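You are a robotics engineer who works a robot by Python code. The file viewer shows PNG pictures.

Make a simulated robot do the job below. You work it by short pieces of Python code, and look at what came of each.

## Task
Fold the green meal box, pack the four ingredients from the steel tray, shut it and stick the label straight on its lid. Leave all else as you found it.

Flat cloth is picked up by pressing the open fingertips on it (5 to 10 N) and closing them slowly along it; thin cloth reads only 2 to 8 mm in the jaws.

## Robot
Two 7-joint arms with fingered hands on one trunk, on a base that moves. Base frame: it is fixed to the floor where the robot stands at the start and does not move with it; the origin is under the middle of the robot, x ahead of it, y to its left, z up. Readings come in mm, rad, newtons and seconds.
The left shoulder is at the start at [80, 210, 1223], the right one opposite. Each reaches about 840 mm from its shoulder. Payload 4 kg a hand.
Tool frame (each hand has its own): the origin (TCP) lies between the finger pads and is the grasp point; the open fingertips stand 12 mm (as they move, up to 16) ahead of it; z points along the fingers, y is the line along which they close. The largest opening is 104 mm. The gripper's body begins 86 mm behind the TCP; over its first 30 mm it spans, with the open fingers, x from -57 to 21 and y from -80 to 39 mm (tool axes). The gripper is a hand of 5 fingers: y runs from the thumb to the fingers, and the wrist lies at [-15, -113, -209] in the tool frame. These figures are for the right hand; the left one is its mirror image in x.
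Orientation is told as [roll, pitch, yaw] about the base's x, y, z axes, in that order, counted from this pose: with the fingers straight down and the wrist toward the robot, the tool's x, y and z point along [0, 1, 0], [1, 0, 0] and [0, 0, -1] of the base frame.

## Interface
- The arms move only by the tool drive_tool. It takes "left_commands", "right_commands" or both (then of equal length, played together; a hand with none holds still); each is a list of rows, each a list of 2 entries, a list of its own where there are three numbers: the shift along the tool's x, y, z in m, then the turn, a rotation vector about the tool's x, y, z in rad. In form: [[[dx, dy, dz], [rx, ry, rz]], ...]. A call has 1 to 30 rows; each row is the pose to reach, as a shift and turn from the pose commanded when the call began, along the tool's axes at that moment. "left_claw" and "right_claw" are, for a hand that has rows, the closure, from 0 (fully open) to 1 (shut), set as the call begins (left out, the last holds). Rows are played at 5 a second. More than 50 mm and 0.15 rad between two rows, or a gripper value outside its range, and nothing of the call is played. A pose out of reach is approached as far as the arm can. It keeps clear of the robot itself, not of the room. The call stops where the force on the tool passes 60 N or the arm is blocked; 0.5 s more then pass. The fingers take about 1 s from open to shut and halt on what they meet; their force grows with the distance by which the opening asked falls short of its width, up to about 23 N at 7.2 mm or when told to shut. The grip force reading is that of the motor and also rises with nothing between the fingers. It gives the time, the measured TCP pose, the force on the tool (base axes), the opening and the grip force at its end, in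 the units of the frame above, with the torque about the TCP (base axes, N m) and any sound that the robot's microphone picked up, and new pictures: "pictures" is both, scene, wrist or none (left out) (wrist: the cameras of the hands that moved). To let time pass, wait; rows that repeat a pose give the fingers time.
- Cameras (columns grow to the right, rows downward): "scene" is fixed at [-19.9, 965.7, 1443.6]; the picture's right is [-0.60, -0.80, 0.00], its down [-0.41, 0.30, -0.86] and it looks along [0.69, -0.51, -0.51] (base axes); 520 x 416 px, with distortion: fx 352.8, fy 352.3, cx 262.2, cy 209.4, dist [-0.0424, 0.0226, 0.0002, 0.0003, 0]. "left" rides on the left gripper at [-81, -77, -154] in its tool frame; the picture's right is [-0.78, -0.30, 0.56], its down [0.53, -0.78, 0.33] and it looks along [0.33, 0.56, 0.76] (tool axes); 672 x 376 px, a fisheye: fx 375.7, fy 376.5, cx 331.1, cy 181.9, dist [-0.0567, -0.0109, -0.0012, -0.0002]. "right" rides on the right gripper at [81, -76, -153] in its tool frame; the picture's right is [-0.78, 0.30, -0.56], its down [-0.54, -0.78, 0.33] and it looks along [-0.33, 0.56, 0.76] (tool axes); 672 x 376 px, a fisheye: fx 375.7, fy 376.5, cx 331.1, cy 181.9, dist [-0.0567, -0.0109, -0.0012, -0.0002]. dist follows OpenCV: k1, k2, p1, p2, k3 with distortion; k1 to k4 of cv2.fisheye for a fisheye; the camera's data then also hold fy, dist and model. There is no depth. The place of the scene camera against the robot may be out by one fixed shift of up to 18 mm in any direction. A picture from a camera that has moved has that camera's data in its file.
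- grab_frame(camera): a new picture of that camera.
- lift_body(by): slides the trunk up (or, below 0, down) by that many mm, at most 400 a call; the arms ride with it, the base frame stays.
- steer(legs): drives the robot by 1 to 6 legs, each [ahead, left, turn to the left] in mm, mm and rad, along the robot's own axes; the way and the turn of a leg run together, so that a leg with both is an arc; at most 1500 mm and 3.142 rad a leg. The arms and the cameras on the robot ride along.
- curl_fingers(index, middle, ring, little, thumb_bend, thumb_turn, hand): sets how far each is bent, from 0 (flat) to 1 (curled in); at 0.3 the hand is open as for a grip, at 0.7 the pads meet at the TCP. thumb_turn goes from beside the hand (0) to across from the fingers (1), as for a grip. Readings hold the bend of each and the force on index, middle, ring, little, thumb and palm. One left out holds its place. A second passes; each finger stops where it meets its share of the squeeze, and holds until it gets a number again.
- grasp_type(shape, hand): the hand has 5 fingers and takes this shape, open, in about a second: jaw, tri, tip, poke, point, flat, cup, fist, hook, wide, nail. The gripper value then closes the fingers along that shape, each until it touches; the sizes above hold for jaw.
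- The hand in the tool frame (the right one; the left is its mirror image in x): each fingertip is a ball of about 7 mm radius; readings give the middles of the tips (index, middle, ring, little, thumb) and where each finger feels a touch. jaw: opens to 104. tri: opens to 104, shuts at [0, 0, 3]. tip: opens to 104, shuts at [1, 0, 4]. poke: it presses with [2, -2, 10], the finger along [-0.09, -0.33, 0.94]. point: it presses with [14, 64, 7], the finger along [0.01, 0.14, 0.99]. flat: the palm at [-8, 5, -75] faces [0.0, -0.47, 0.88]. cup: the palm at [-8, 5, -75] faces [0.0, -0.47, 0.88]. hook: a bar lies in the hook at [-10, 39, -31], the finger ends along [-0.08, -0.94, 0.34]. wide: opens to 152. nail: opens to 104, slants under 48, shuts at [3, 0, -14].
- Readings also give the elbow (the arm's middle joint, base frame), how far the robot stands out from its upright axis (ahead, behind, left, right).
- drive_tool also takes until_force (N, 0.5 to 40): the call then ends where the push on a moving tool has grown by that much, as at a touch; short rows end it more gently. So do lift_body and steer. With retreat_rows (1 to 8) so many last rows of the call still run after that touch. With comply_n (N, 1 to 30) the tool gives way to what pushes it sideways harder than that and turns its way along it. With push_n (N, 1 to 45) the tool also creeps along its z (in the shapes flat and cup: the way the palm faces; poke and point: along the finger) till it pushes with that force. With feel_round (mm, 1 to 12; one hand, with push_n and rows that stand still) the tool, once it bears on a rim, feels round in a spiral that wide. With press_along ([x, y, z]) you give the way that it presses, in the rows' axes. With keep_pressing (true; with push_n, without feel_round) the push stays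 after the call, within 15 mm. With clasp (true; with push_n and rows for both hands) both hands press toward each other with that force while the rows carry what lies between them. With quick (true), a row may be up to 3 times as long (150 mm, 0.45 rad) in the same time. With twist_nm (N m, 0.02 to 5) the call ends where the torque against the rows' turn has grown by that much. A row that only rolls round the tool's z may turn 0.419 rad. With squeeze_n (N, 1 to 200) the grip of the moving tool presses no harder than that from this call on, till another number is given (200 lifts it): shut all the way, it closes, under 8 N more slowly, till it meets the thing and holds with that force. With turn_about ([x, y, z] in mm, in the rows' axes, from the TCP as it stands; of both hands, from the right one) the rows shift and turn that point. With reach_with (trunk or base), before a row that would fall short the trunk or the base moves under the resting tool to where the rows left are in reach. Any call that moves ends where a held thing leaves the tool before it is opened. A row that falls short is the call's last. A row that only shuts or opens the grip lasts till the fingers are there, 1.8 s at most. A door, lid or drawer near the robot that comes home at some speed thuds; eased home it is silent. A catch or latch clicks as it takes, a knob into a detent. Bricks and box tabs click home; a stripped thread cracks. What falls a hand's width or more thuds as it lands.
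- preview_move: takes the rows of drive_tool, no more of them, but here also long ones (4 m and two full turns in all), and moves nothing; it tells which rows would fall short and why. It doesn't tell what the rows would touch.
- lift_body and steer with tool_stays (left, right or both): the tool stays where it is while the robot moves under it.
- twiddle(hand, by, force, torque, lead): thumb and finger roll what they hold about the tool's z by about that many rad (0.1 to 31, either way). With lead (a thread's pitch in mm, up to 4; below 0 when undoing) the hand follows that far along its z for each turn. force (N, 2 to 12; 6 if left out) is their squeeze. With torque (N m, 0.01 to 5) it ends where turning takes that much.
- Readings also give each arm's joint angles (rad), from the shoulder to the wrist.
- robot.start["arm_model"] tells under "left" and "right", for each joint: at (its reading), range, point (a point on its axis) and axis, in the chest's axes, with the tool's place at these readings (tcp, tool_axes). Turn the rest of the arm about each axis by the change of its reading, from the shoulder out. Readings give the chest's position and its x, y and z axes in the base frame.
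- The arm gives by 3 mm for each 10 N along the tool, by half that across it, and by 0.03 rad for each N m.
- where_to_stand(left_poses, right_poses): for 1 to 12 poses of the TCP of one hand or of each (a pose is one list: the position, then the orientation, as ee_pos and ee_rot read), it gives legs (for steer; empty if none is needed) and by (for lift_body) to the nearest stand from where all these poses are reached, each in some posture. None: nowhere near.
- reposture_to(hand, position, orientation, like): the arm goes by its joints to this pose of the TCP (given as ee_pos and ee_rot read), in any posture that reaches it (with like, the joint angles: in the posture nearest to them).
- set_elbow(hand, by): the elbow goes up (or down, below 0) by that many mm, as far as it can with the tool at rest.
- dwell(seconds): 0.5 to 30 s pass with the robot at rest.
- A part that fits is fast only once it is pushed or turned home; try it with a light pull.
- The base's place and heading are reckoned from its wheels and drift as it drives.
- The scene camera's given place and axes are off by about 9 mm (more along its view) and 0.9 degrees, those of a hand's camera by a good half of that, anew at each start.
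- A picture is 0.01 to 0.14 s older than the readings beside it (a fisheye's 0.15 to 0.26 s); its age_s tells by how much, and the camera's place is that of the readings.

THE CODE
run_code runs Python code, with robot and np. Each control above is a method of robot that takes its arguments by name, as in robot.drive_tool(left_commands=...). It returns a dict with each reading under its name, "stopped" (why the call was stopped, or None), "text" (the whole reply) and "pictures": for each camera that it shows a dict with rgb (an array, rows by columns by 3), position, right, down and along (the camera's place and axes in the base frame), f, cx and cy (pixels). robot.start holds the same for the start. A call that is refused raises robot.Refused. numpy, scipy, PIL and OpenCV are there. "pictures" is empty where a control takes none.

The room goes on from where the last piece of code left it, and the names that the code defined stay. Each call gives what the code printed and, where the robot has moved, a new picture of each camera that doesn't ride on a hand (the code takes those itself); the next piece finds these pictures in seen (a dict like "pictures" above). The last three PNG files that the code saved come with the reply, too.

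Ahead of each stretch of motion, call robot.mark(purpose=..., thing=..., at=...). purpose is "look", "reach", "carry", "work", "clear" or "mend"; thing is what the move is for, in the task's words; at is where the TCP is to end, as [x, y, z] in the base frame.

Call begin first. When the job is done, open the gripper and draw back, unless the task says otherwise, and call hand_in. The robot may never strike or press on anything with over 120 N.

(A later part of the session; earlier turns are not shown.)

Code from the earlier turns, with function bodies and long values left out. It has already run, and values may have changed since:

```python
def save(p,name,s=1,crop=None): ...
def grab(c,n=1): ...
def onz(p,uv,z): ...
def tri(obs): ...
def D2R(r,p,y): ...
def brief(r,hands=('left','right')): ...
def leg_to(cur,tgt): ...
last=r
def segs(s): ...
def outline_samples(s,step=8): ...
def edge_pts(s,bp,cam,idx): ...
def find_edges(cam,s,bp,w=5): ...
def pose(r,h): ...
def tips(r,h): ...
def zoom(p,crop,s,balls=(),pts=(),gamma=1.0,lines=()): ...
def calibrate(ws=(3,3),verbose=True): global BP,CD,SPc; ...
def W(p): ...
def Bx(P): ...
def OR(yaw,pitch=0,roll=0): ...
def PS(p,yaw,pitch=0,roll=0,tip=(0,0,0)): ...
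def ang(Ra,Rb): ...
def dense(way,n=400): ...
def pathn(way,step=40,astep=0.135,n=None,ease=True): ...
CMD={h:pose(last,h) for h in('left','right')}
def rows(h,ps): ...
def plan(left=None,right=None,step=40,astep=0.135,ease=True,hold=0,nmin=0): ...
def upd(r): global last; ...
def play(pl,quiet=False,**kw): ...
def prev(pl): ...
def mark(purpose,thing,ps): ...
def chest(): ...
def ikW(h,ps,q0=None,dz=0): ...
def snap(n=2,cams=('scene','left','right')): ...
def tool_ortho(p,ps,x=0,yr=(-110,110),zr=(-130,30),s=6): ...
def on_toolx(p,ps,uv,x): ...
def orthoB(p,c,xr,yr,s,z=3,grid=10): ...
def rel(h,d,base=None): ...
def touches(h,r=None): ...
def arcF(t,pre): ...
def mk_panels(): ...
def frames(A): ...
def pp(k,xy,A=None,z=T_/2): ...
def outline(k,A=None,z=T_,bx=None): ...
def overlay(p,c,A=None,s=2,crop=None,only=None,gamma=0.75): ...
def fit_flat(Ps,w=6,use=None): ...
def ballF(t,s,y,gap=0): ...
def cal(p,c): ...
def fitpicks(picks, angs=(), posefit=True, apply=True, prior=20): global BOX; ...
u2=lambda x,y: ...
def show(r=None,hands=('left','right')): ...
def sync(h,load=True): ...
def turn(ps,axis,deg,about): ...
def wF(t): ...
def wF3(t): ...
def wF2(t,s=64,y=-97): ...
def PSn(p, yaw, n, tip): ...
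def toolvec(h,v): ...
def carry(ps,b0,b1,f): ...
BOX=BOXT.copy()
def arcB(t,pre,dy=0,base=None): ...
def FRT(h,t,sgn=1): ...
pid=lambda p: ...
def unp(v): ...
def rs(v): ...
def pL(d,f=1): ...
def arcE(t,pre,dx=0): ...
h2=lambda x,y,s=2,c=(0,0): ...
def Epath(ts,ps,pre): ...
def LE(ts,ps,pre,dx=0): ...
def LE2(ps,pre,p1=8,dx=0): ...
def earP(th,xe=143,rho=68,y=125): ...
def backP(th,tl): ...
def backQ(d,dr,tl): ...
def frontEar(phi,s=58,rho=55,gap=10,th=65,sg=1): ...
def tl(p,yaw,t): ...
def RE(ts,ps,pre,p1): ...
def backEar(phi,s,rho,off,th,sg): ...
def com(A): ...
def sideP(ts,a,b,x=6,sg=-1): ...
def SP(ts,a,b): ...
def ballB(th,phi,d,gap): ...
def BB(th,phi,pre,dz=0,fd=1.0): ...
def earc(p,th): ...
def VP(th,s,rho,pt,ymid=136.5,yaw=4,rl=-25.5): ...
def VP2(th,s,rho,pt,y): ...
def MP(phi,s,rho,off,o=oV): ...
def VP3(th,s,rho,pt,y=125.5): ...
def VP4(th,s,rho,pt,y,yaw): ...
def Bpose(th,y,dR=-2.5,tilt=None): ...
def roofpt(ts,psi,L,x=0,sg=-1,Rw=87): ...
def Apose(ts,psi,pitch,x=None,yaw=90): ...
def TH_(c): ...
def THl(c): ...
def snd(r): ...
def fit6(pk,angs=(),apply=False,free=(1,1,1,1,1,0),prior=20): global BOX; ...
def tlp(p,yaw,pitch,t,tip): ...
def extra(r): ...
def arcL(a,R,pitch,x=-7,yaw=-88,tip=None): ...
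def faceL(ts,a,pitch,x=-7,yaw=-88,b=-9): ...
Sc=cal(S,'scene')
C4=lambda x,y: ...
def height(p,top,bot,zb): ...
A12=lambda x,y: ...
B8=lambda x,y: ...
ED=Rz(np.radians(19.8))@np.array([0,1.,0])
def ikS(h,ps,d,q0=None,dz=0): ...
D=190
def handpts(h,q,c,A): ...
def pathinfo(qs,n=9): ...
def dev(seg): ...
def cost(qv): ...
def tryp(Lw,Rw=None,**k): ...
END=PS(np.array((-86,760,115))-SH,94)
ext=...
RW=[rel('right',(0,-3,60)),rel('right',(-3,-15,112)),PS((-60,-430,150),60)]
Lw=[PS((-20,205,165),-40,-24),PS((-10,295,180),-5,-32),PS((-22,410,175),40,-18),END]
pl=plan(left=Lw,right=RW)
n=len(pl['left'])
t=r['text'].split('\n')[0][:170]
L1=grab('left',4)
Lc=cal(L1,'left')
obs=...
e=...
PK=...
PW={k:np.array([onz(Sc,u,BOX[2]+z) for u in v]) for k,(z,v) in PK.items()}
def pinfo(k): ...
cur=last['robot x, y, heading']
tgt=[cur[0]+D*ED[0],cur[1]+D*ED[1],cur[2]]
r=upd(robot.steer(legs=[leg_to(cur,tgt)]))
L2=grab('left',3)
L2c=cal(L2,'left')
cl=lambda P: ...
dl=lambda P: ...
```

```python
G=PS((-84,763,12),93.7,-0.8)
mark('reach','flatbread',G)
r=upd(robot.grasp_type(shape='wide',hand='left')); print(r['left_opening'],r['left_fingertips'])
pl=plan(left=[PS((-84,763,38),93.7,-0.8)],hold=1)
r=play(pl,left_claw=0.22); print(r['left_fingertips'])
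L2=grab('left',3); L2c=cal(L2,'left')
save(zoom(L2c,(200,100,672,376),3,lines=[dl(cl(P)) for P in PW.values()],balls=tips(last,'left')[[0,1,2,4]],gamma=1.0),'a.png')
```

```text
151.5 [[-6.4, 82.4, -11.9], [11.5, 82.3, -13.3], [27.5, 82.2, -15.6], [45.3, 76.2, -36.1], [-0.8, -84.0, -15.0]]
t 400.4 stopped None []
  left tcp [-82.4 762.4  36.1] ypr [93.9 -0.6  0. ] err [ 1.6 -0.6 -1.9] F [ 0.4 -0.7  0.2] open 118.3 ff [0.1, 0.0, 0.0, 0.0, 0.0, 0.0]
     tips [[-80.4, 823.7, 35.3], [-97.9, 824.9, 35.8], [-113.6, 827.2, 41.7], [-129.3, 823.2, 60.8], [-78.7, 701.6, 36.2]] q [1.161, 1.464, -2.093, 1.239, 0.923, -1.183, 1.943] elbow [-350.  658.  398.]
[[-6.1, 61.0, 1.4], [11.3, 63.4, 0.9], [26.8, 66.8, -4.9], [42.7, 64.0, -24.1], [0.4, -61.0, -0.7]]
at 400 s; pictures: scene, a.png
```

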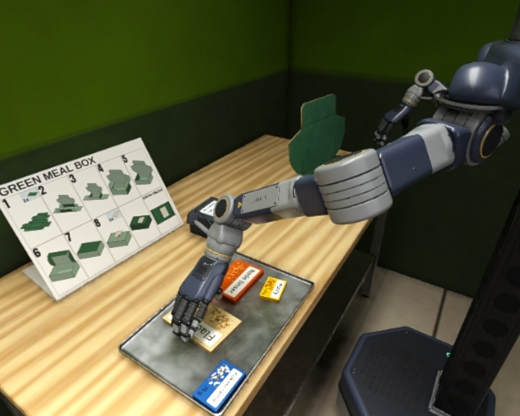

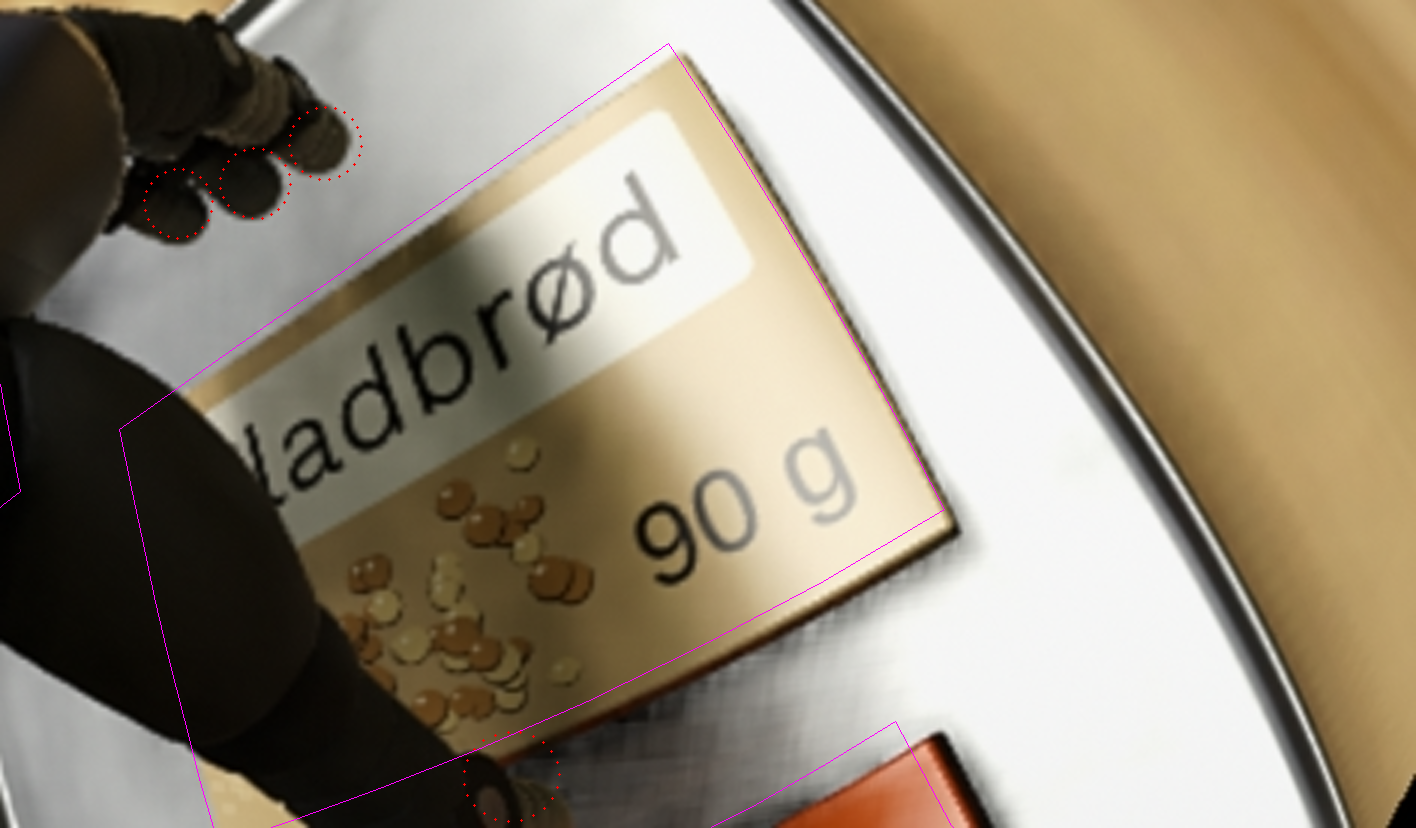

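```python
pl=plan(left=[PS((-84.5,761,30),93.7,-0.8),PS((-84.5,761,6),93.7,-0.8)],step=6,ease=False)
r=play(pl,until_force=3); print(r['left_fingertips'])
L2=grab('left',2); L2c=cal(L2,'left')
save(zoom(L2c,(200,60,672,376),3,lines=[dl(cl(P)) for P in PW.values()],balls=tips(last,'left')[[0,1,2,4]],gamma=1.0),'a.png')
```

```text
t 402.3 stopped stopped in row 6 (left hand): the force on the tool changed by as much as was asked; the commanded pose now lies on the row's line, as far along as the tool got []
  left tcp [-83.7 760.   10.7] ypr [93.9 -0.6  0. ] err [0. 0. 0.] F [ 0.4 -0.4  0.1] open 118.8 ff [0.0, 0.2, 0.1, 0.0, 0.0, 0.0]
     tips [[-81.4, 827.2, 12.5], [-99.7, 826.1, 12.5], [-115.0, 824.8, 16.3], [-130.6, 820.7, 35.5], [-78.9, 693.1, 12.8]] q [1.147, 1.4, -2.107, 1.197, 0.873, -1.161, 1.965] elbow [-348.  657.  379.]
[[-6.9, 66.9, -1.1], [11.5, 67.1, -1.1], [26.8, 66.8, -4.9], [42.7, 64.0, -24.1], [-0.3, -67.0, -2.8]]
at 402 s; pictures: scene, a.png
```

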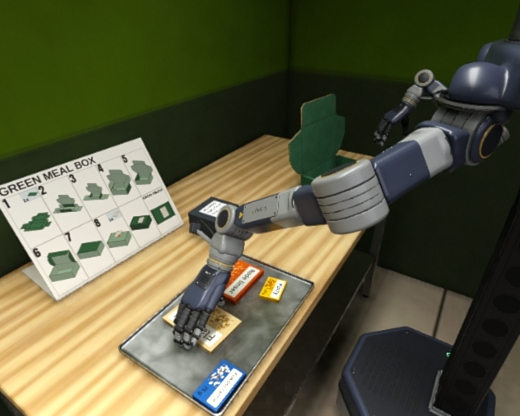

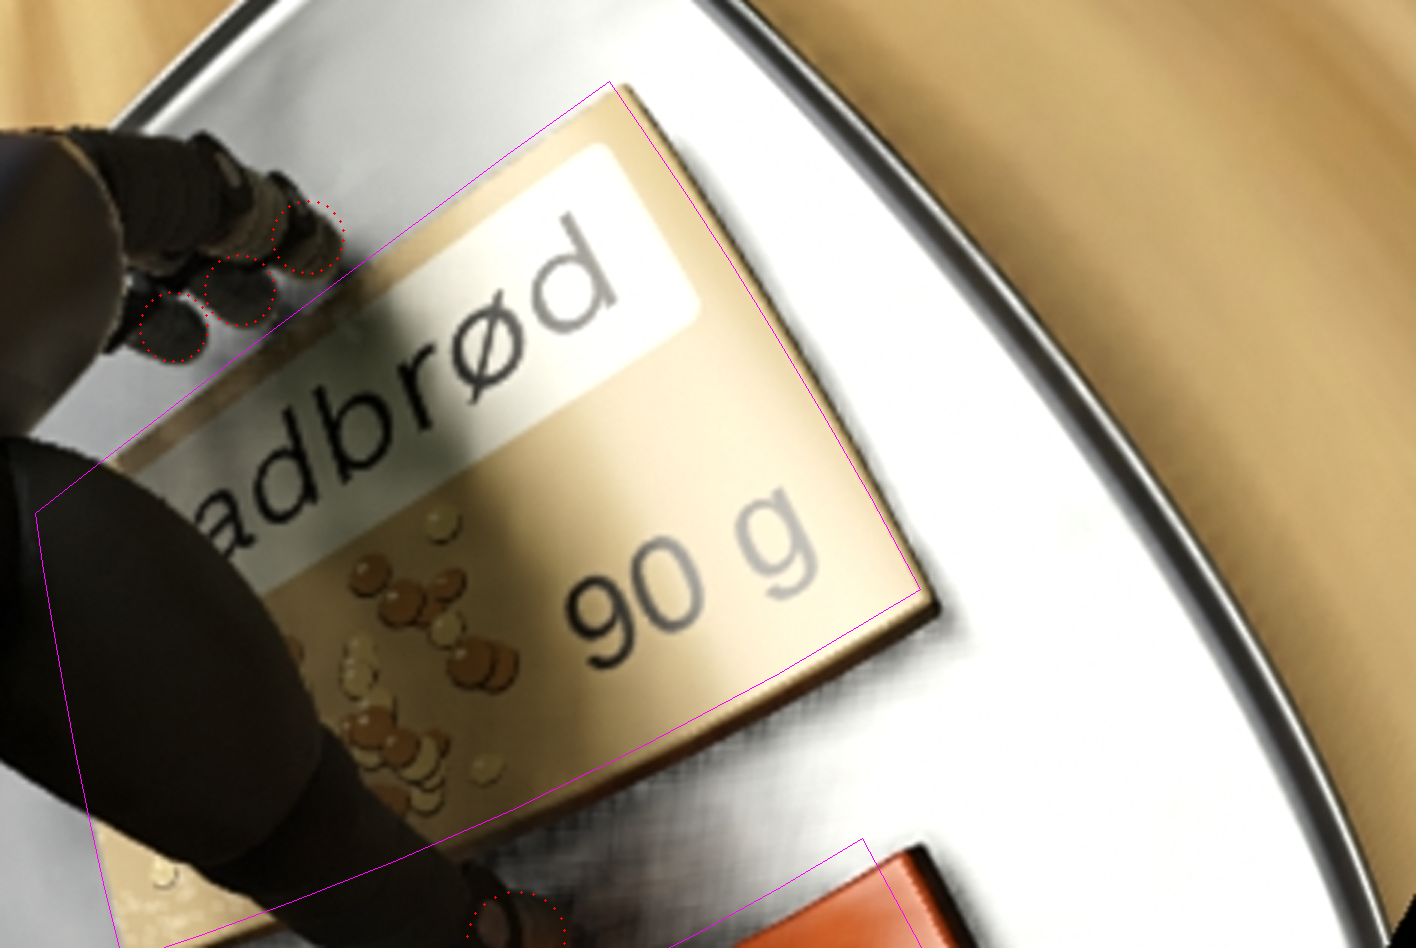

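```python
r=play({'left':[CMD['left']]*2},left_claw=1.0,squeeze_n=12,push_n=2); extra(r); print(r['left_fingertips'],r['left_grip_force'] if 'left_grip_force' in r else '')
L2=grab('left',2); L2c=cal(L2,'left')
save(zoom(L2c,(200,60,672,376),3,lines=[dl(cl(P)) for P in PW.values()],balls=tips(last,'left')[[0,1,2,4]],gamma=1.0),'a.png')
```

```text
t 403.4 stopped None []
  left tcp [-84.4 761.6  13.6] ypr [93.9 -1.3  0.1] err [-0.   0.3  1.4] F [-0.1  2.2  4.8] open 104.3 ff [2.0, 3.5, 0.8, 0.0, 1.7, 0.0]
     tips [[-82.5, 815.9, 10.6], [-99.5, 821.5, 11.5], [-115.0, 812.0, 15.1], [-132.0, 814.2, 33.3], [-79.8, 698.7, 12.2]] q [1.145, 1.403, -2.107, 1.197, 0.867, -1.166, 1.97] elbow [-348.  656.  381.]
     mean F [-0.11  0.76  4.59]
   touches left [(0, [-81.4, 809.2, 14.5], 'off', [1.1, -6.6, 3.8]), (1, [-97.4, 824.3, 4.3], 'off', [2.1, 2.8, -7.2]), (2, [-114.1, 806.0, 15.2], 'off', [0.9, -6.0, 0.2]), (4, [-80.1, 707.2, 14.8], 'off', [-0.4, 8.4, 2.6])]
[]
[[-5.6, 53.9, 4.2], [11.0, 60.7, 3.5], [27.1, 52.3, -0.2], [44.0, 56.1, -18.3], [-0.4, -63.1, -0.1]]
at 403 s; pictures: scene, a.png
```

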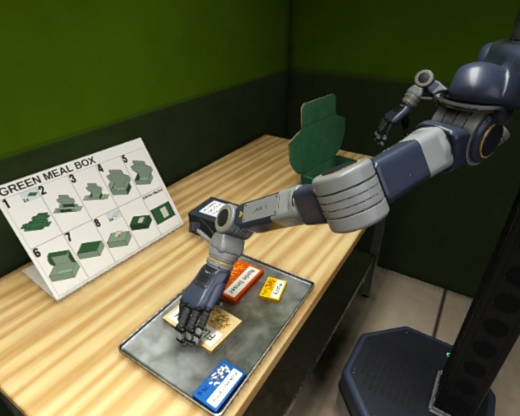

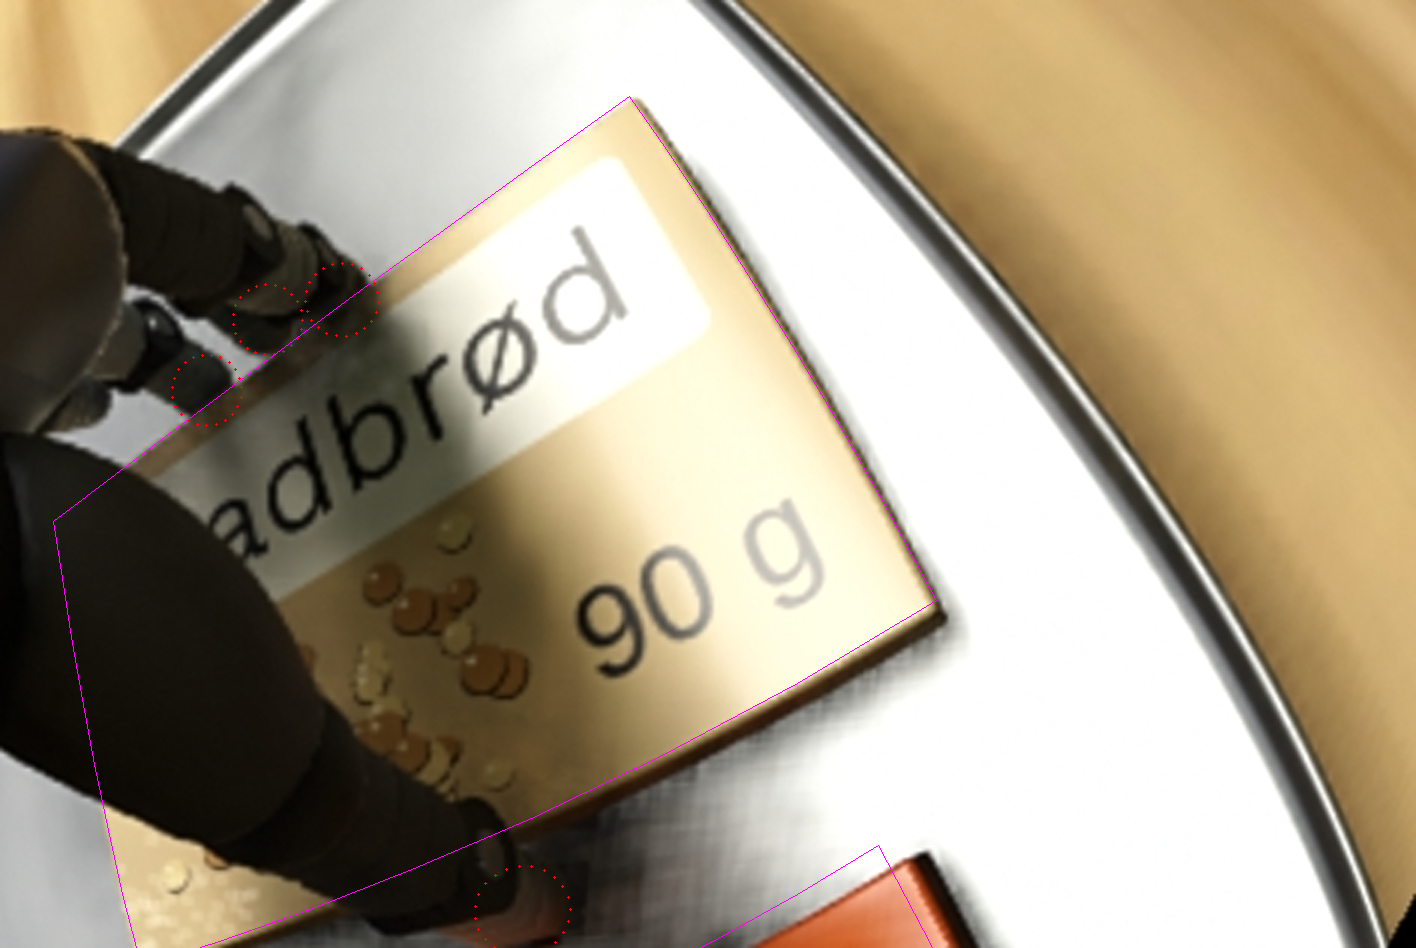

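```python
r=upd(robot.dwell(seconds=0.6)); show(r,('left',)); print(r['left_fingertips']); print([l for l in r['text'].split('\n') if l.startswith('left') and ('grip' in l or 'bend' in l)])
```

```text
t 404.0 stopped None []
  left tcp [-83.8 758.3  14.2] ypr [93.8 -1.   0. ] err [ 0.6 -3.   2. ] F [ 0.5 -0.2  4.6] open 97.6 ff [5.8, 3.4, 2.2, 0.1, 10.5, 0.0]
     tips [[-81.9, 814.6, 10.8], [-98.8, 818.2, 11.8], [-114.3, 812.2, 15.3], [-128.6, 807.0, 29.9], [-80.4, 701.3, 10.9]] q [1.147, 1.403, -2.105, 1.199, 0.871, -1.168, 1.967] elbow [-348.  656.  381.]
     mean F [0.03 0.2  4.6 ]
   touches left [(0, [-81.4, 807.1, 17.3], 'off', [0.5, -7.5, 6.5]), (1, [-97.3, 820.8, 3.7], 'off', [1.4, 2.5, -8.1]), (2, [-113.5, 804.9, 15.7], 'off', [0.8, -7.3, 0.4]), (4, [-80.3, 706.1, 15.2], 'off', [0.1, 4.8, 4.3])]
[[-5.6, 55.9, 4.4], [11.0, 60.7, 3.5], [26.9, 55.8, -0.1], [41.5, 51.8, -14.8], [0.4, -57.2, 2.3]]
['left_bend: [0.33, 0.3, 0.34, 0.36, 0.34, 0.97]']
at 404 s; pictures: scene
```

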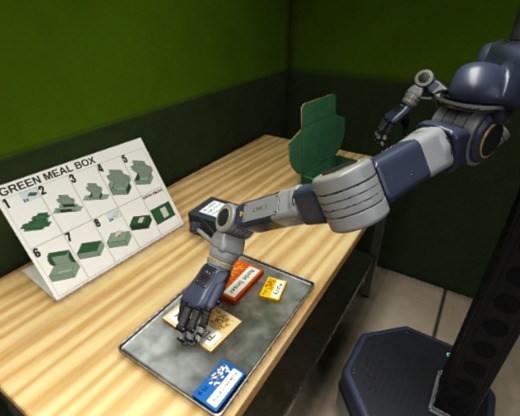

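```python
mark('carry','flatbread',PS((-3,0,14),0))
pl={'left':[rel('left',(0,0,z)) for z in (3,7,13,22,36,52)]}
r=play(pl); extra(r); print(r['left_fingertips'])
L2=grab('left',2); L2c=cal(L2,'left')
save(zoom(L2c,(0,0,672,376),2,lines=[dl(cl(PW['flat']+[0,0,49]))],gamma=1.0),'a.png')
save(zoom(cal(grab('scene',3),'scene'),(110,220,330,416),4),'b.png')
```

```text
t 405.7 stopped None []
  left tcp [-84.  758.9  62.5] ypr [93.9 -0.7 -0. ] err [ 0.4 -2.4 -1.7] F [-0.2 -0.3 -0.9] open 96.6 ff [8.7, 0.8, 2.7, 0.0, 11.7, 0.0]
     tips [[-81.1, 814.6, 59.6], [-98.7, 813.0, 59.6], [-115.4, 809.9, 63.6], [-129.5, 802.8, 77.8], [-80.1, 700.6, 59.6]] q [1.189, 1.51, -2.053, 1.306, 0.939, -1.237, 1.93] elbow [-358.  664.  413.]
   touches left [(0, [-81.1, 808.0, 64.7], 'off', [0.0, -6.6, 5.1]), (1, [-98.3, 807.9, 59.1], 'off', [0.4, -5.1, -0.5]), (2, [-115.1, 806.5, 62.7], 'off', [0.2, -3.4, -0.8]), (4, [-80.1, 708.9, 64.8], 'off', [0.0, 8.3, 5.2])]
[]
[[-6.6, 55.3, 3.6], [11.1, 54.9, 3.6], [27.9, 53.0, -0.4], [42.5, 47.1, -14.7], [0.1, -58.4, 2.1]]
at 406 s; pictures: scene, a.png, b.png
```

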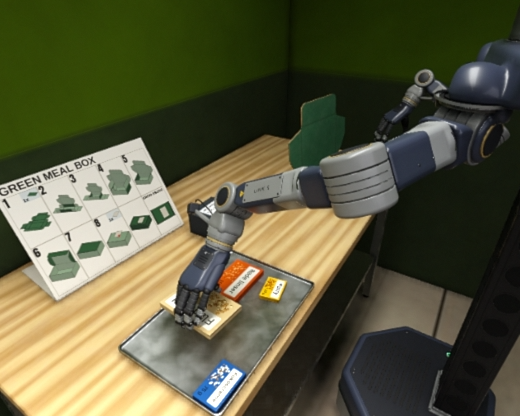

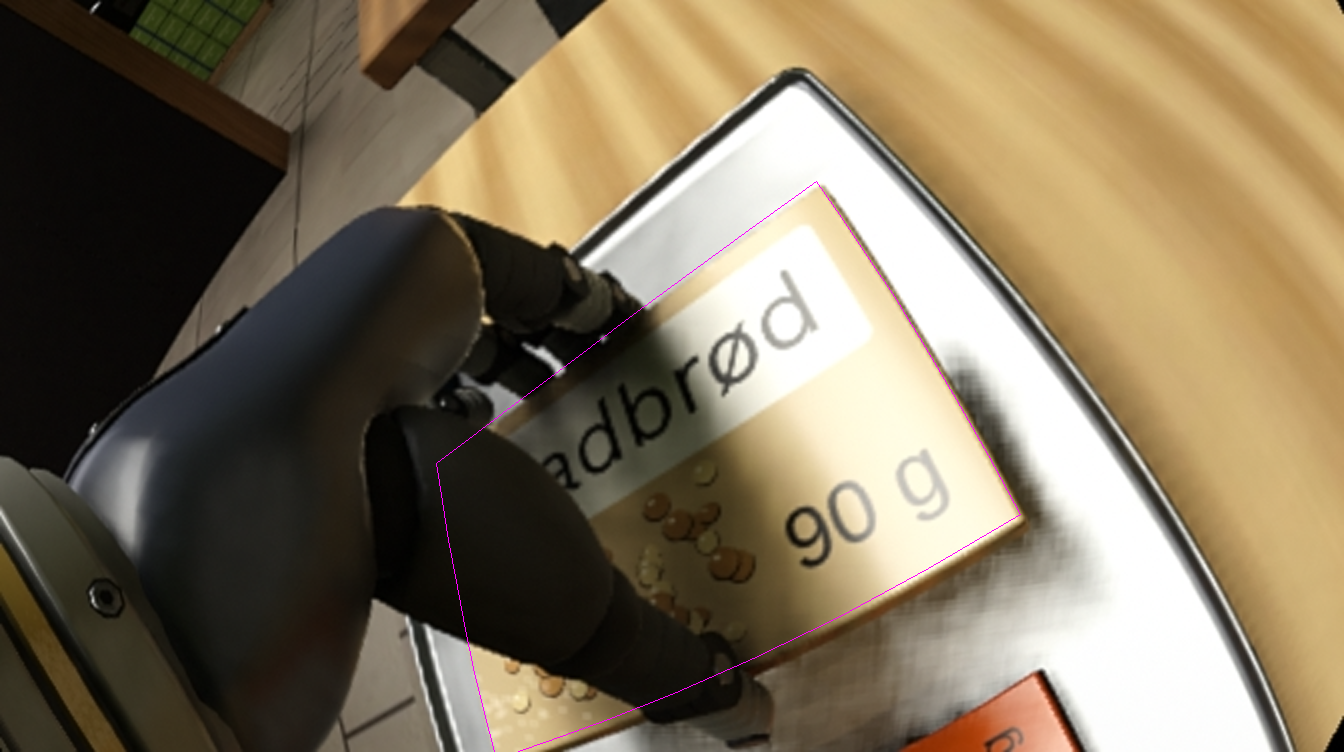

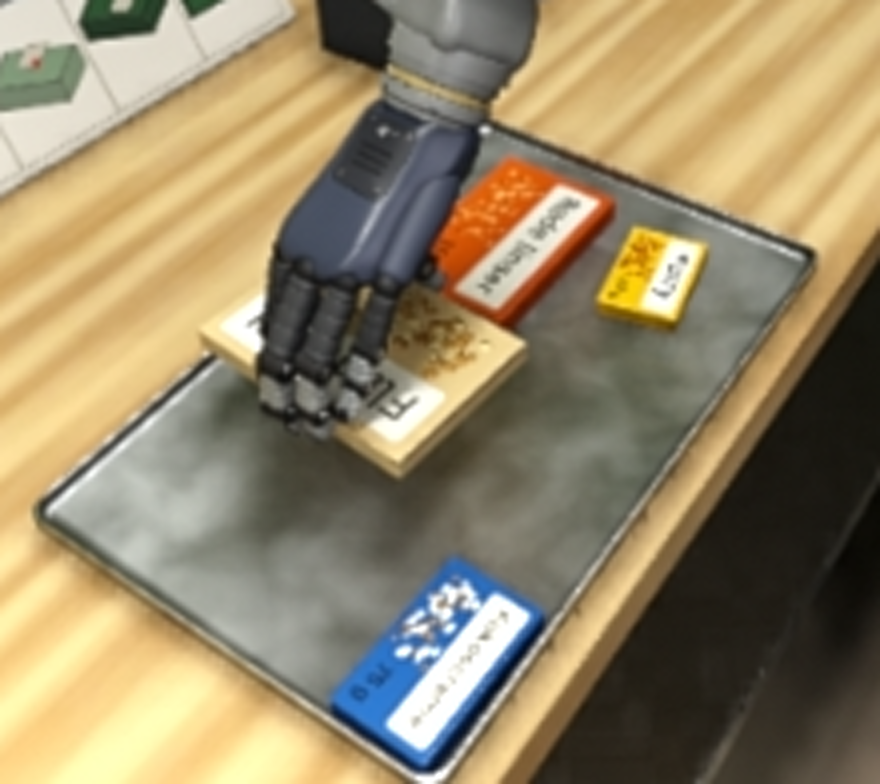

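```python
Lw=[PS((-78,700,118),85,-0.8),PS((-45,350,150),38,-0.8),PS((-10,70,140),5,-0.8),PS((-4,-2,112),0,-0.8)]
pl=plan(left=Lw,step=45); r=prev(pl)
if r['text'].startswith('every'):
    r=play(pl); extra(r)
    Pq=snap(2); save(overlay(Pq['left'],'left'),'a.png'); save(overlay(Pq['right'],'right'),'b.png'); save(overlay(Pq['scene'],'scene',s=4,crop=(230,80,450,270)),'c.png')
```

```text
19 rows: every row is in reach
t 410.7 stopped None []
  left tcp [ -6.7  -6.9 111.3] ypr [-0.3 -1.1 -0.1] err [-2.7 -4.9 -0.7] F [ 0.6  0.2 -0.1] open 93.4 ff [8.3, 1.0, 2.4, 0.0, 11.4, 0.1]
     tips [[46.6, -13.3, 109.3], [47.9, 3.7, 108.5], [46.9, 19.9, 111.0], [42.9, 35.2, 127.5], [-64.0, -6.2, 108.1]] q [-0.405, 1.477, -1.826, 1.182, 0.888, -1.302, 1.676] elbow [-132.  299.  400.]
   touches left [(0, [40.9, -12.6, 116.1], 'off', [-5.7, 0.7, 6.8]), (1, [41.0, 3.6, 108.8], 'off', [-6.9, -0.1, 0.3]), (2, [41.8, 19.3, 111.8], 'off', [-5.1, -0.6, 0.8]), (4, [-58.2, -6.0, 113.6], 'off', [5.8, 0.2, 5.5])]
[]
at 411 s; pictures: scene, a.png, b.png, c.png
```

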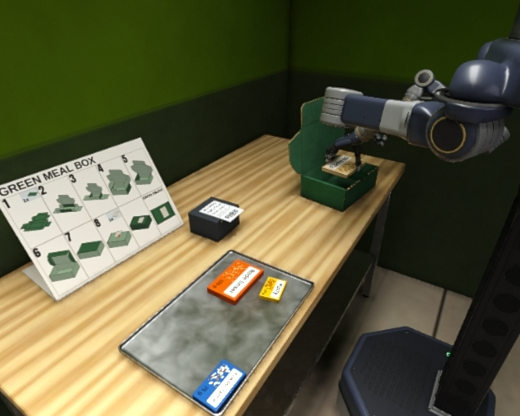

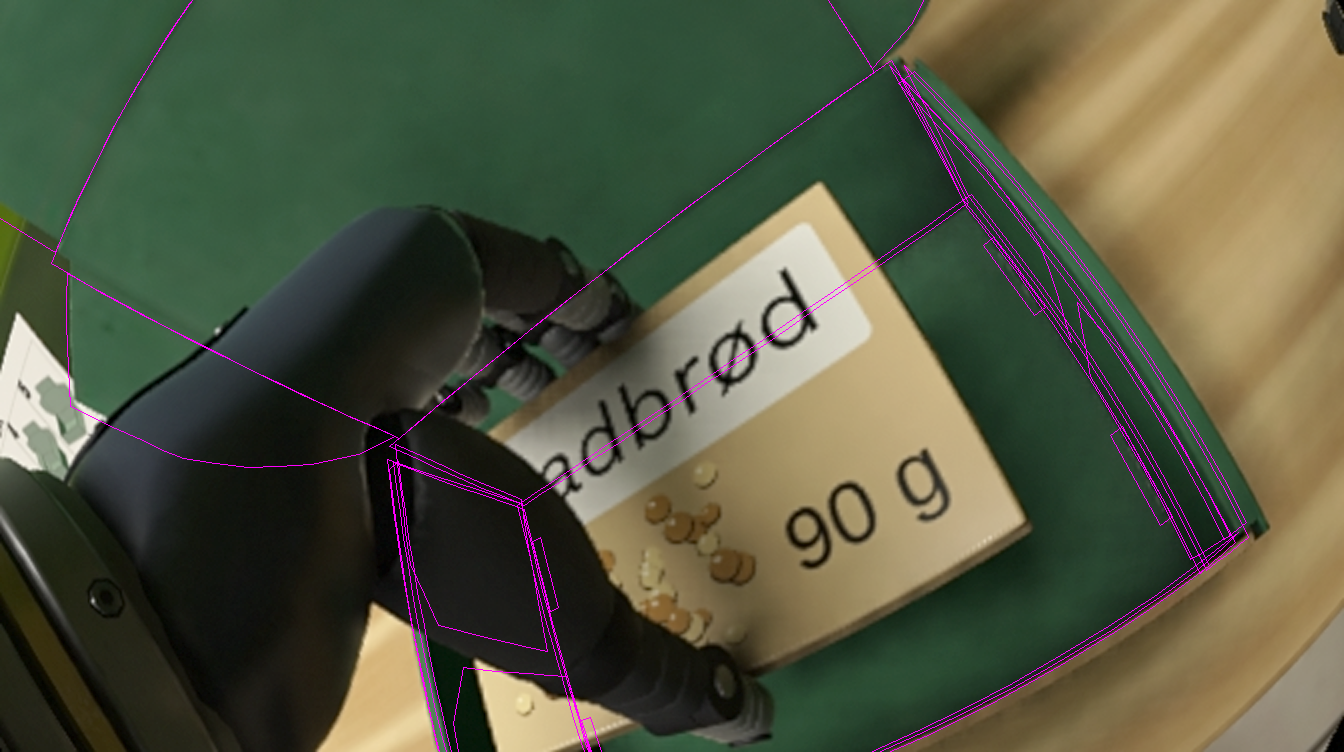

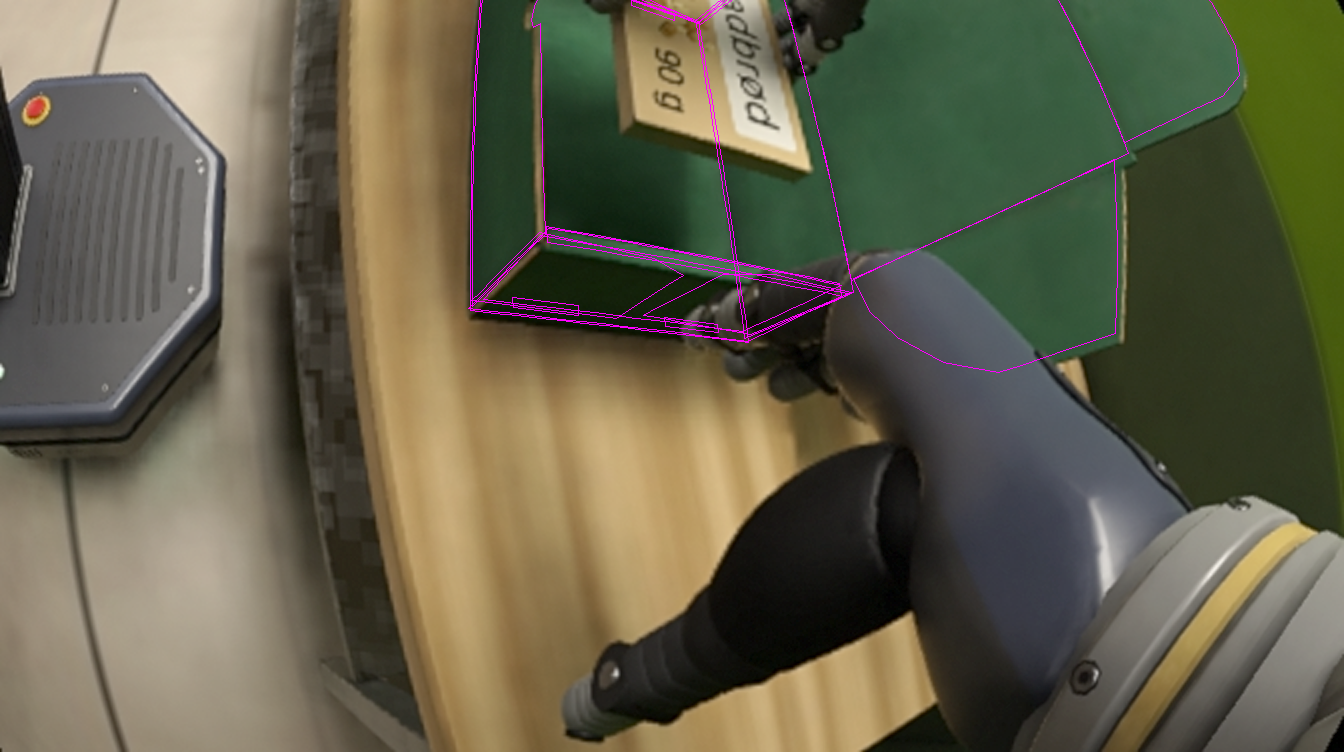

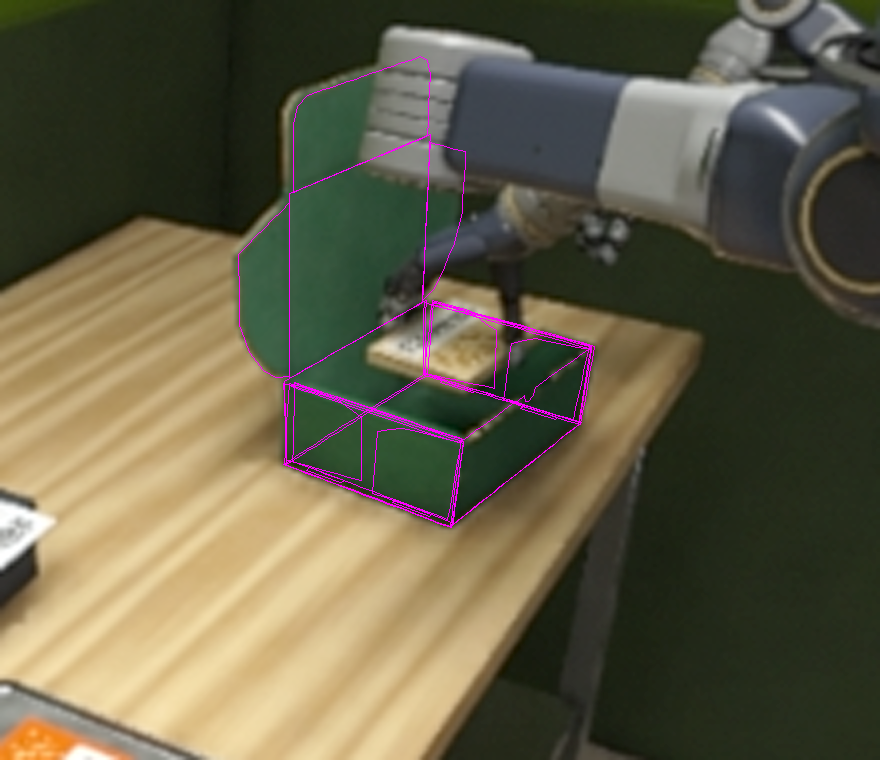

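```python
pl=plan(left=[PS((3,-1,85),0,-0.8),PS((3,-1,28),0,-0.8)],step=22)
r=play(pl)
if not r['stopped']:
    pl=plan(left=[PS((3,-1,8),0,-0.8)],step=5,ease=False); r=play(pl,until_force=2.5); extra(r)
Pq=snap(2,('left',)); save(overlay(Pq['left'],'left',only=['base','front','back']),'a.png')
```

```text
t 412.1 stopped None []
  left tcp [ 2.  -3.6 27.2] ypr [-0.3 -1.1 -0.1] err [-1.  -2.6 -0.8] F [ 0.5  0.2 -0.3] open 93.7 ff [8.0, 1.2, 2.5, 0.0, 11.4, 0.0]
     tips [[55.3, -10.1, 25.2], [56.6, 6.9, 24.4], [55.7, 23.1, 26.9], [51.6, 38.5, 43.4], [-55.2, -2.9, 24.0]] q [-0.449, 1.328, -1.908, 1.033, 0.796, -1.155, 1.721] elbow [-139.  292.  352.]
   touches left [(0, [49.8, -9.4, 30.7], 'off', [-5.5, 0.6, 5.5]), (1, [50.5, 6.5, 24.3], 'off', [-6.1, -0.5, -0.1]), (2, [50.3, 22.8, 26.9], 'off', [-5.4, -0.4, -0.0]), (4, [-49.2, -3.9, 29.1], 'off', [6.0, -0.9, 5.1])]
t 413.6 stopped stopped in row 5 (left hand): the force on the tool changed by as much as was asked; the commanded pose now lies on the row's line, as far along as the tool got []
  left tcp [ 1.5 -3.6 15.2] ypr [-0.2 -1.1  0.1] err [0. 0. 0.] F [-0.5  0.3  0.4] open 93.6 ff [7.8, 1.8, 2.5, 0.0, 11.4, 0.0]
     tips [[54.8, -9.9, 13.2], [56.1, 7.1, 12.4], [55.1, 23.3, 14.9], [51.0, 38.5, 31.5], [-57.1, -2.6, 12.7]] q [-0.457, 1.299, -1.909, 1.002, 0.775, -1.136, 1.724] elbow [-141.  290.  344.]
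   touches left [(0, [49.4, -10.7, 18.6], 'off', [-5.4, -0.8, 5.4]), (1, [52.3, 6.7, 9.8], 'off', [-3.8, -0.4, -2.7]), (2, [49.1, 23.5, 14.9], 'off', [-6.0, 0.2, -0.0]), (4, [-49.7, -2.9, 17.0], 'off', [7.3, -0.2, 4.3])]
["stopped in row 5 (left hand): the force on the tool changed by as much as was asked; the commanded pose now lies on the row's line, as far along as the tool got"]
at 414 s; pictures: scene, a.png
```

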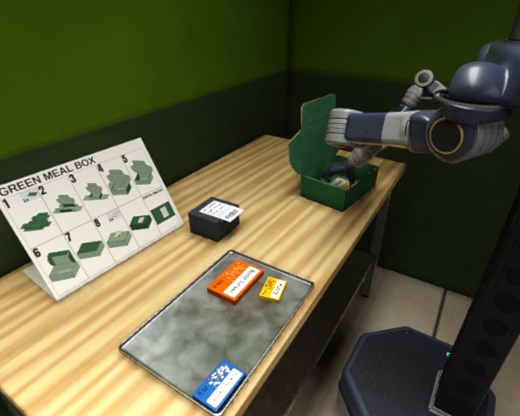

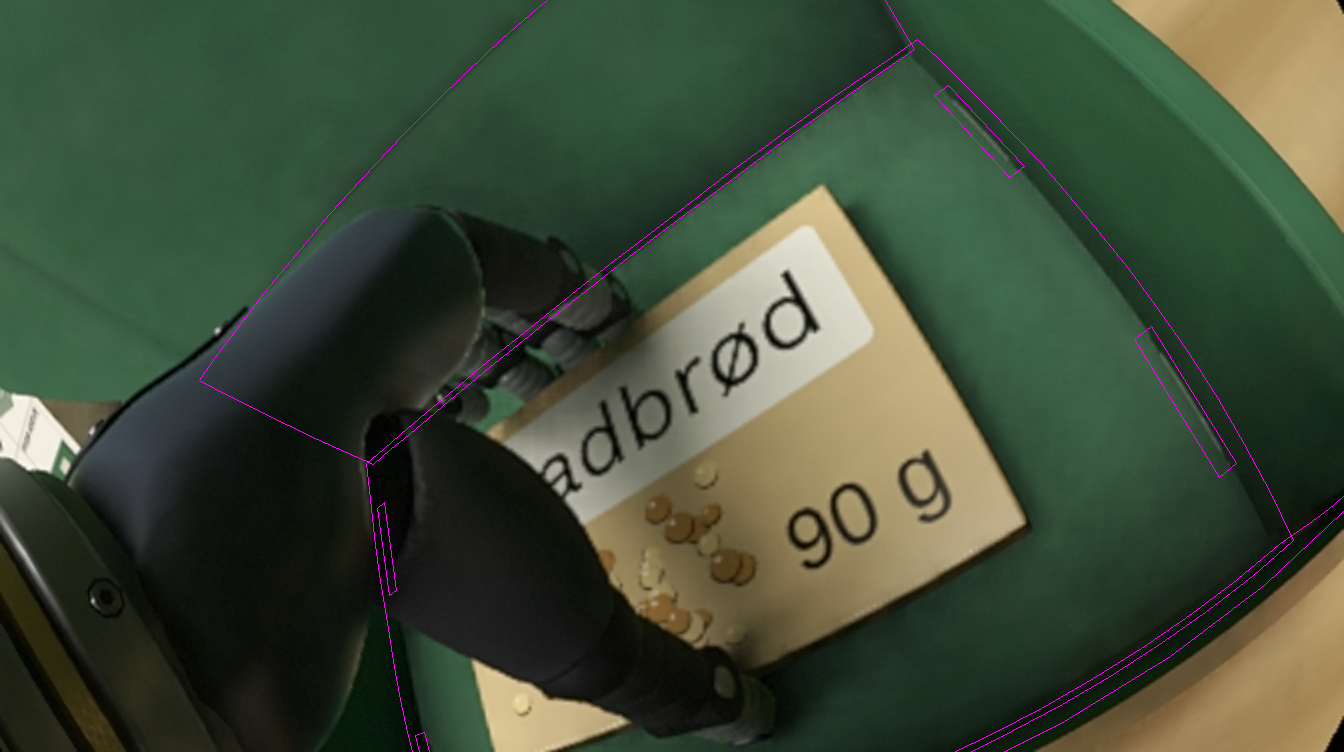

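```python
G=PS((-54,612,44),8.4,-0.8)
Lw=[rel('left',(0,0,40)),rel('left',(0,0,92)),PS((-12,90,140),2,-0.8),PS((-45,470,130),8,-0.8),PS((-54,600,85),8.4,-0.8),G]
pl=plan(left=Lw,step=45); pl['left']=[CMD['left']]*2+pl['left']; r=prev(pl)
if r['text'].startswith('every'):
    mark('clear','flatbread',rel('left',(0,0,92)))
    r=play({'left':pl['left'][:5]},left_claw=0.27); extra(r)
    Pq=snap(1,('left',)); save(overlay(Pq['left'],'left',only=['base','front','back']),'b.png')
    if not r['stopped']:
        mark('reach','red lentils pack',G)
        r=play({'left':pl['left'][5:]}); extra(r)
        L2=grab('left',2); L2c=cal(L2,'left')
        save(zoom(L2c,(200,60,672,376),3,lines=[dl(cl(P)) for P in PW.values()],balls=tips(last,'left')[[0,1,2,4]],gamma=1.0),'a.png')
```

```text
20 rows: every row is in reach
t 416.4 stopped None []
  left tcp [  0.2   6.1 120.3] ypr [ 0.2 -0.9  0.2] err [ 0.7 -3.2 -1. ] F [-0.5  0.1  0. ] open 112.3 ff [0.0, 0.0, 0.0, 0.0, 0.1, 0.0]
     tips [[62.7, 0.1, 120.5], [63.0, 17.6, 119.6], [63.4, 33.9, 122.8], [59.1, 47.9, 140.9], [-62.1, 5.4, 119.6]] q [-0.363, 1.508, -1.81, 1.22, 0.909, -1.325, 1.656] elbow [-126.  314.  405.]
[]
t 419.9 stopped None []
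  left tcp [-53.3 616.3  43.3] ypr [ 8.4 -0.7  0.1] err [ 0.7  4.3 -0.7] F [-0.2 -0.3  0. ] open 112.3 ff [0.1, 0.0, 0.0, 0.0, 0.0, 0.1]
     tips [[9.4, 619.3, 43.3], [7.3, 636.6, 42.4], [5.3, 652.9, 45.6], [0.5, 667.1, 64.4], [-114.9, 606.7, 42.8]] q [1.304, 1.635, -2.293, 1.604, 0.915, -0.272, 0.925] elbow [-391.  665.  450.]
[]
at 420 s; pictures: scene, b.png, a.png
```

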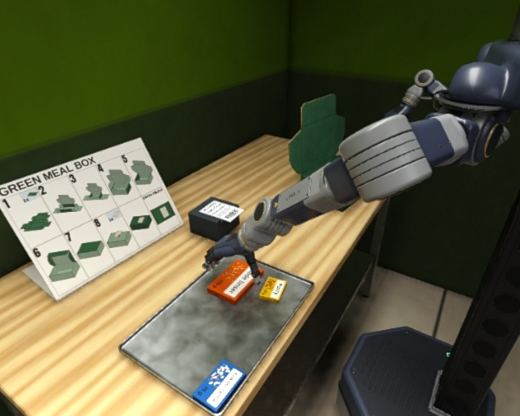

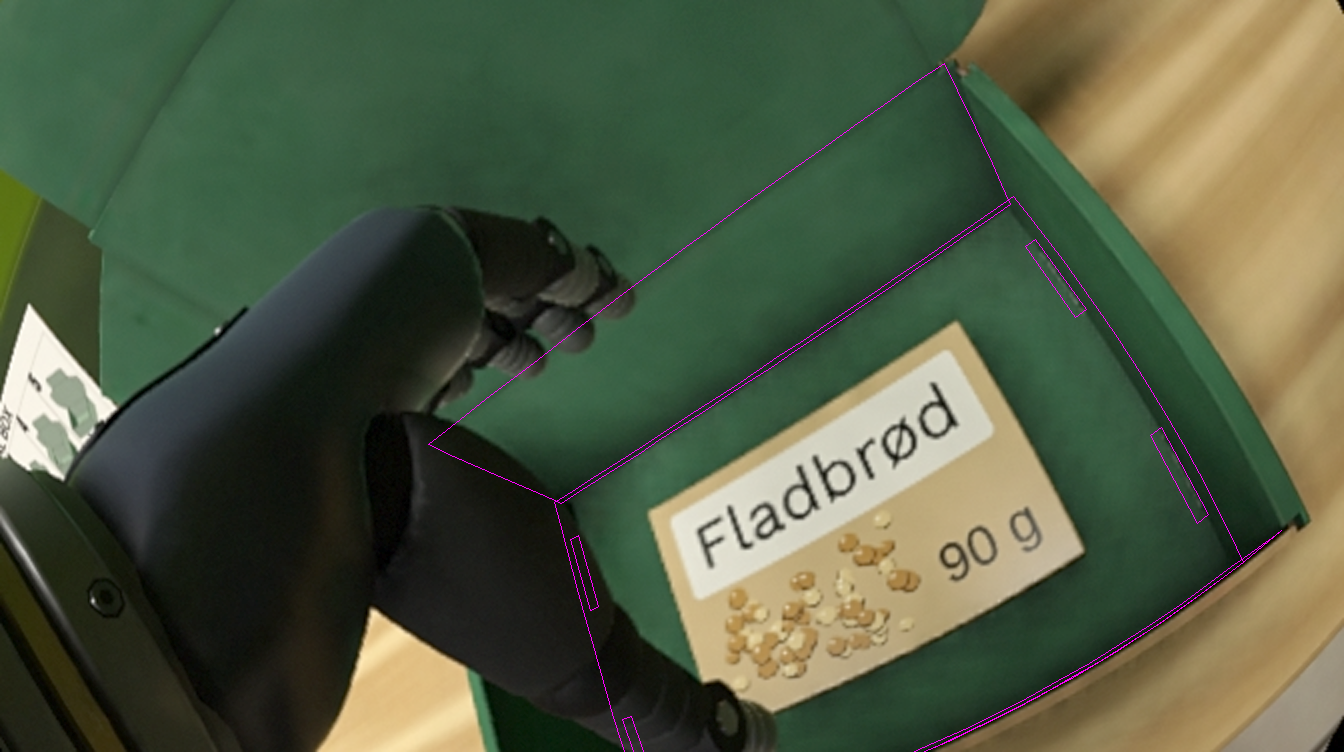

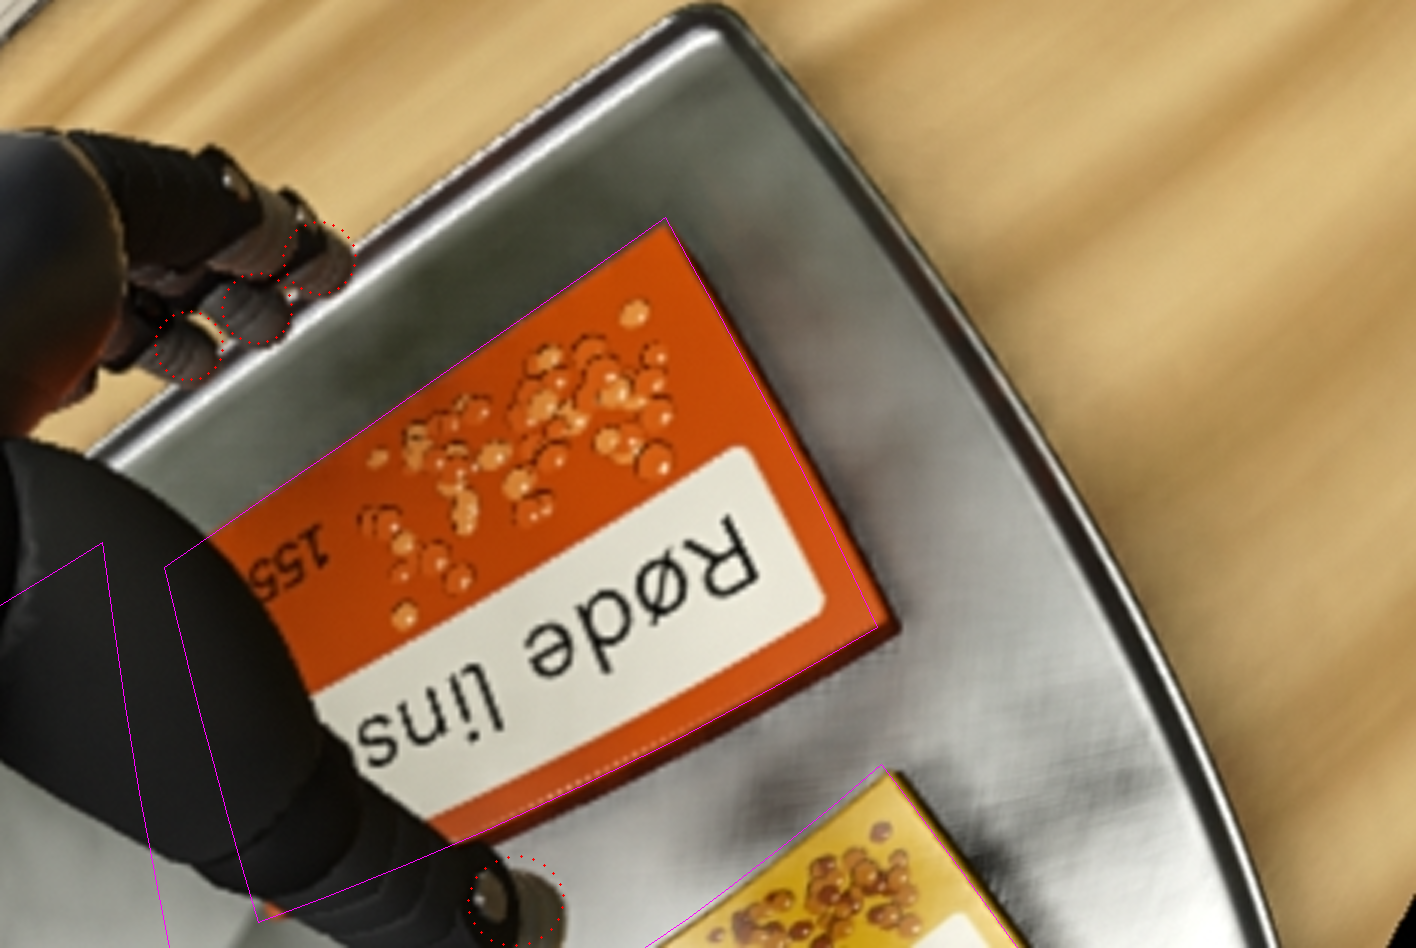

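```python
G=PS((-57.5,610,17.5),8.4,-0.8)
mark('reach','red lentils pack',G)
pl=plan(left=[PS((-57,610.5,32),8.4,-0.8),G],step=8)
r=play(pl,left_claw=0.33,until_force=4); extra(r)
if not r['stopped'] or pose(r,'left')[0][2]-BOX[2]<21:
    r=play({'left':[CMD['left']]*6},left_claw=1.0,squeeze_n=14); extra(r); print(r['left_fingertips'])
L2=grab('left',2); L2c=cal(L2,'left')
save(zoom(L2c,(200,60,672,376),3,lines=[dl(cl(PW[k])) for k in ('orange','yellow')],balls=tips(last,'left')[[0,1,2,4]],gamma=1.0),'a.png')
```

```text
t 422.3 stopped None []
  left tcp [-56.7 612.   17.1] ypr [ 8.5 -0.7  0.1] err [ 0.8  2.  -0.4] F [-0.6  0.5  0. ] open 104.8 ff [0.1, 0.1, 0.0, 0.1, 0.0, 0.0]
     tips [[1.1, 613.6, 14.0], [-1.2, 631.4, 13.9], [-3.4, 648.5, 17.9], [-9.1, 662.9, 36.0], [-114.6, 602.9, 14.8]] q [1.33, 1.525, -2.267, 1.576, 0.813, -0.309, 0.929] elbow [-399.  669.  418.]
[]
t 424.6 stopped None []
  left tcp [-55.9 610.3  17.7] ypr [ 8.4 -0.7  0.1] err [1.6 0.3 0.2] F [0.4 0.3 0.3] open 88.3 ff [10.0, 1.8, 2.1, 0.0, 12.6, 0.0]
     tips [[-6.2, 611.6, 13.6], [-11.1, 627.5, 14.3], [-13.8, 644.4, 18.9], [-17.5, 658.1, 31.8], [-102.8, 604.0, 12.9]] q [1.33, 1.524, -2.267, 1.576, 0.813, -0.307, 0.929] elbow [-399.  669.  418.]
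     mean F [0.55 0.12 0.48]
   touches left [(0, [-13.0, 609.1, 22.1], 'off', [-6.8, -2.4, 8.5]), (1, [-15.6, 626.6, 14.3], 'off', [-4.5, -0.9, 0.0]), (2, [-18.1, 644.3, 18.1], 'off', [-4.2, -0.1, -0.7]), (4, [-98.4, 604.5, 16.5], 'off', [4.4, 0.5, 3.6])]
[]
[[-6.0, 49.3, 4.7], [10.5, 46.8, 4.0], [27.6, 46.6, -0.6], [41.7, 45.1, -13.5], [0.7, -47.4, 4.2]]
at 425 s; pictures: scene, a.png
```

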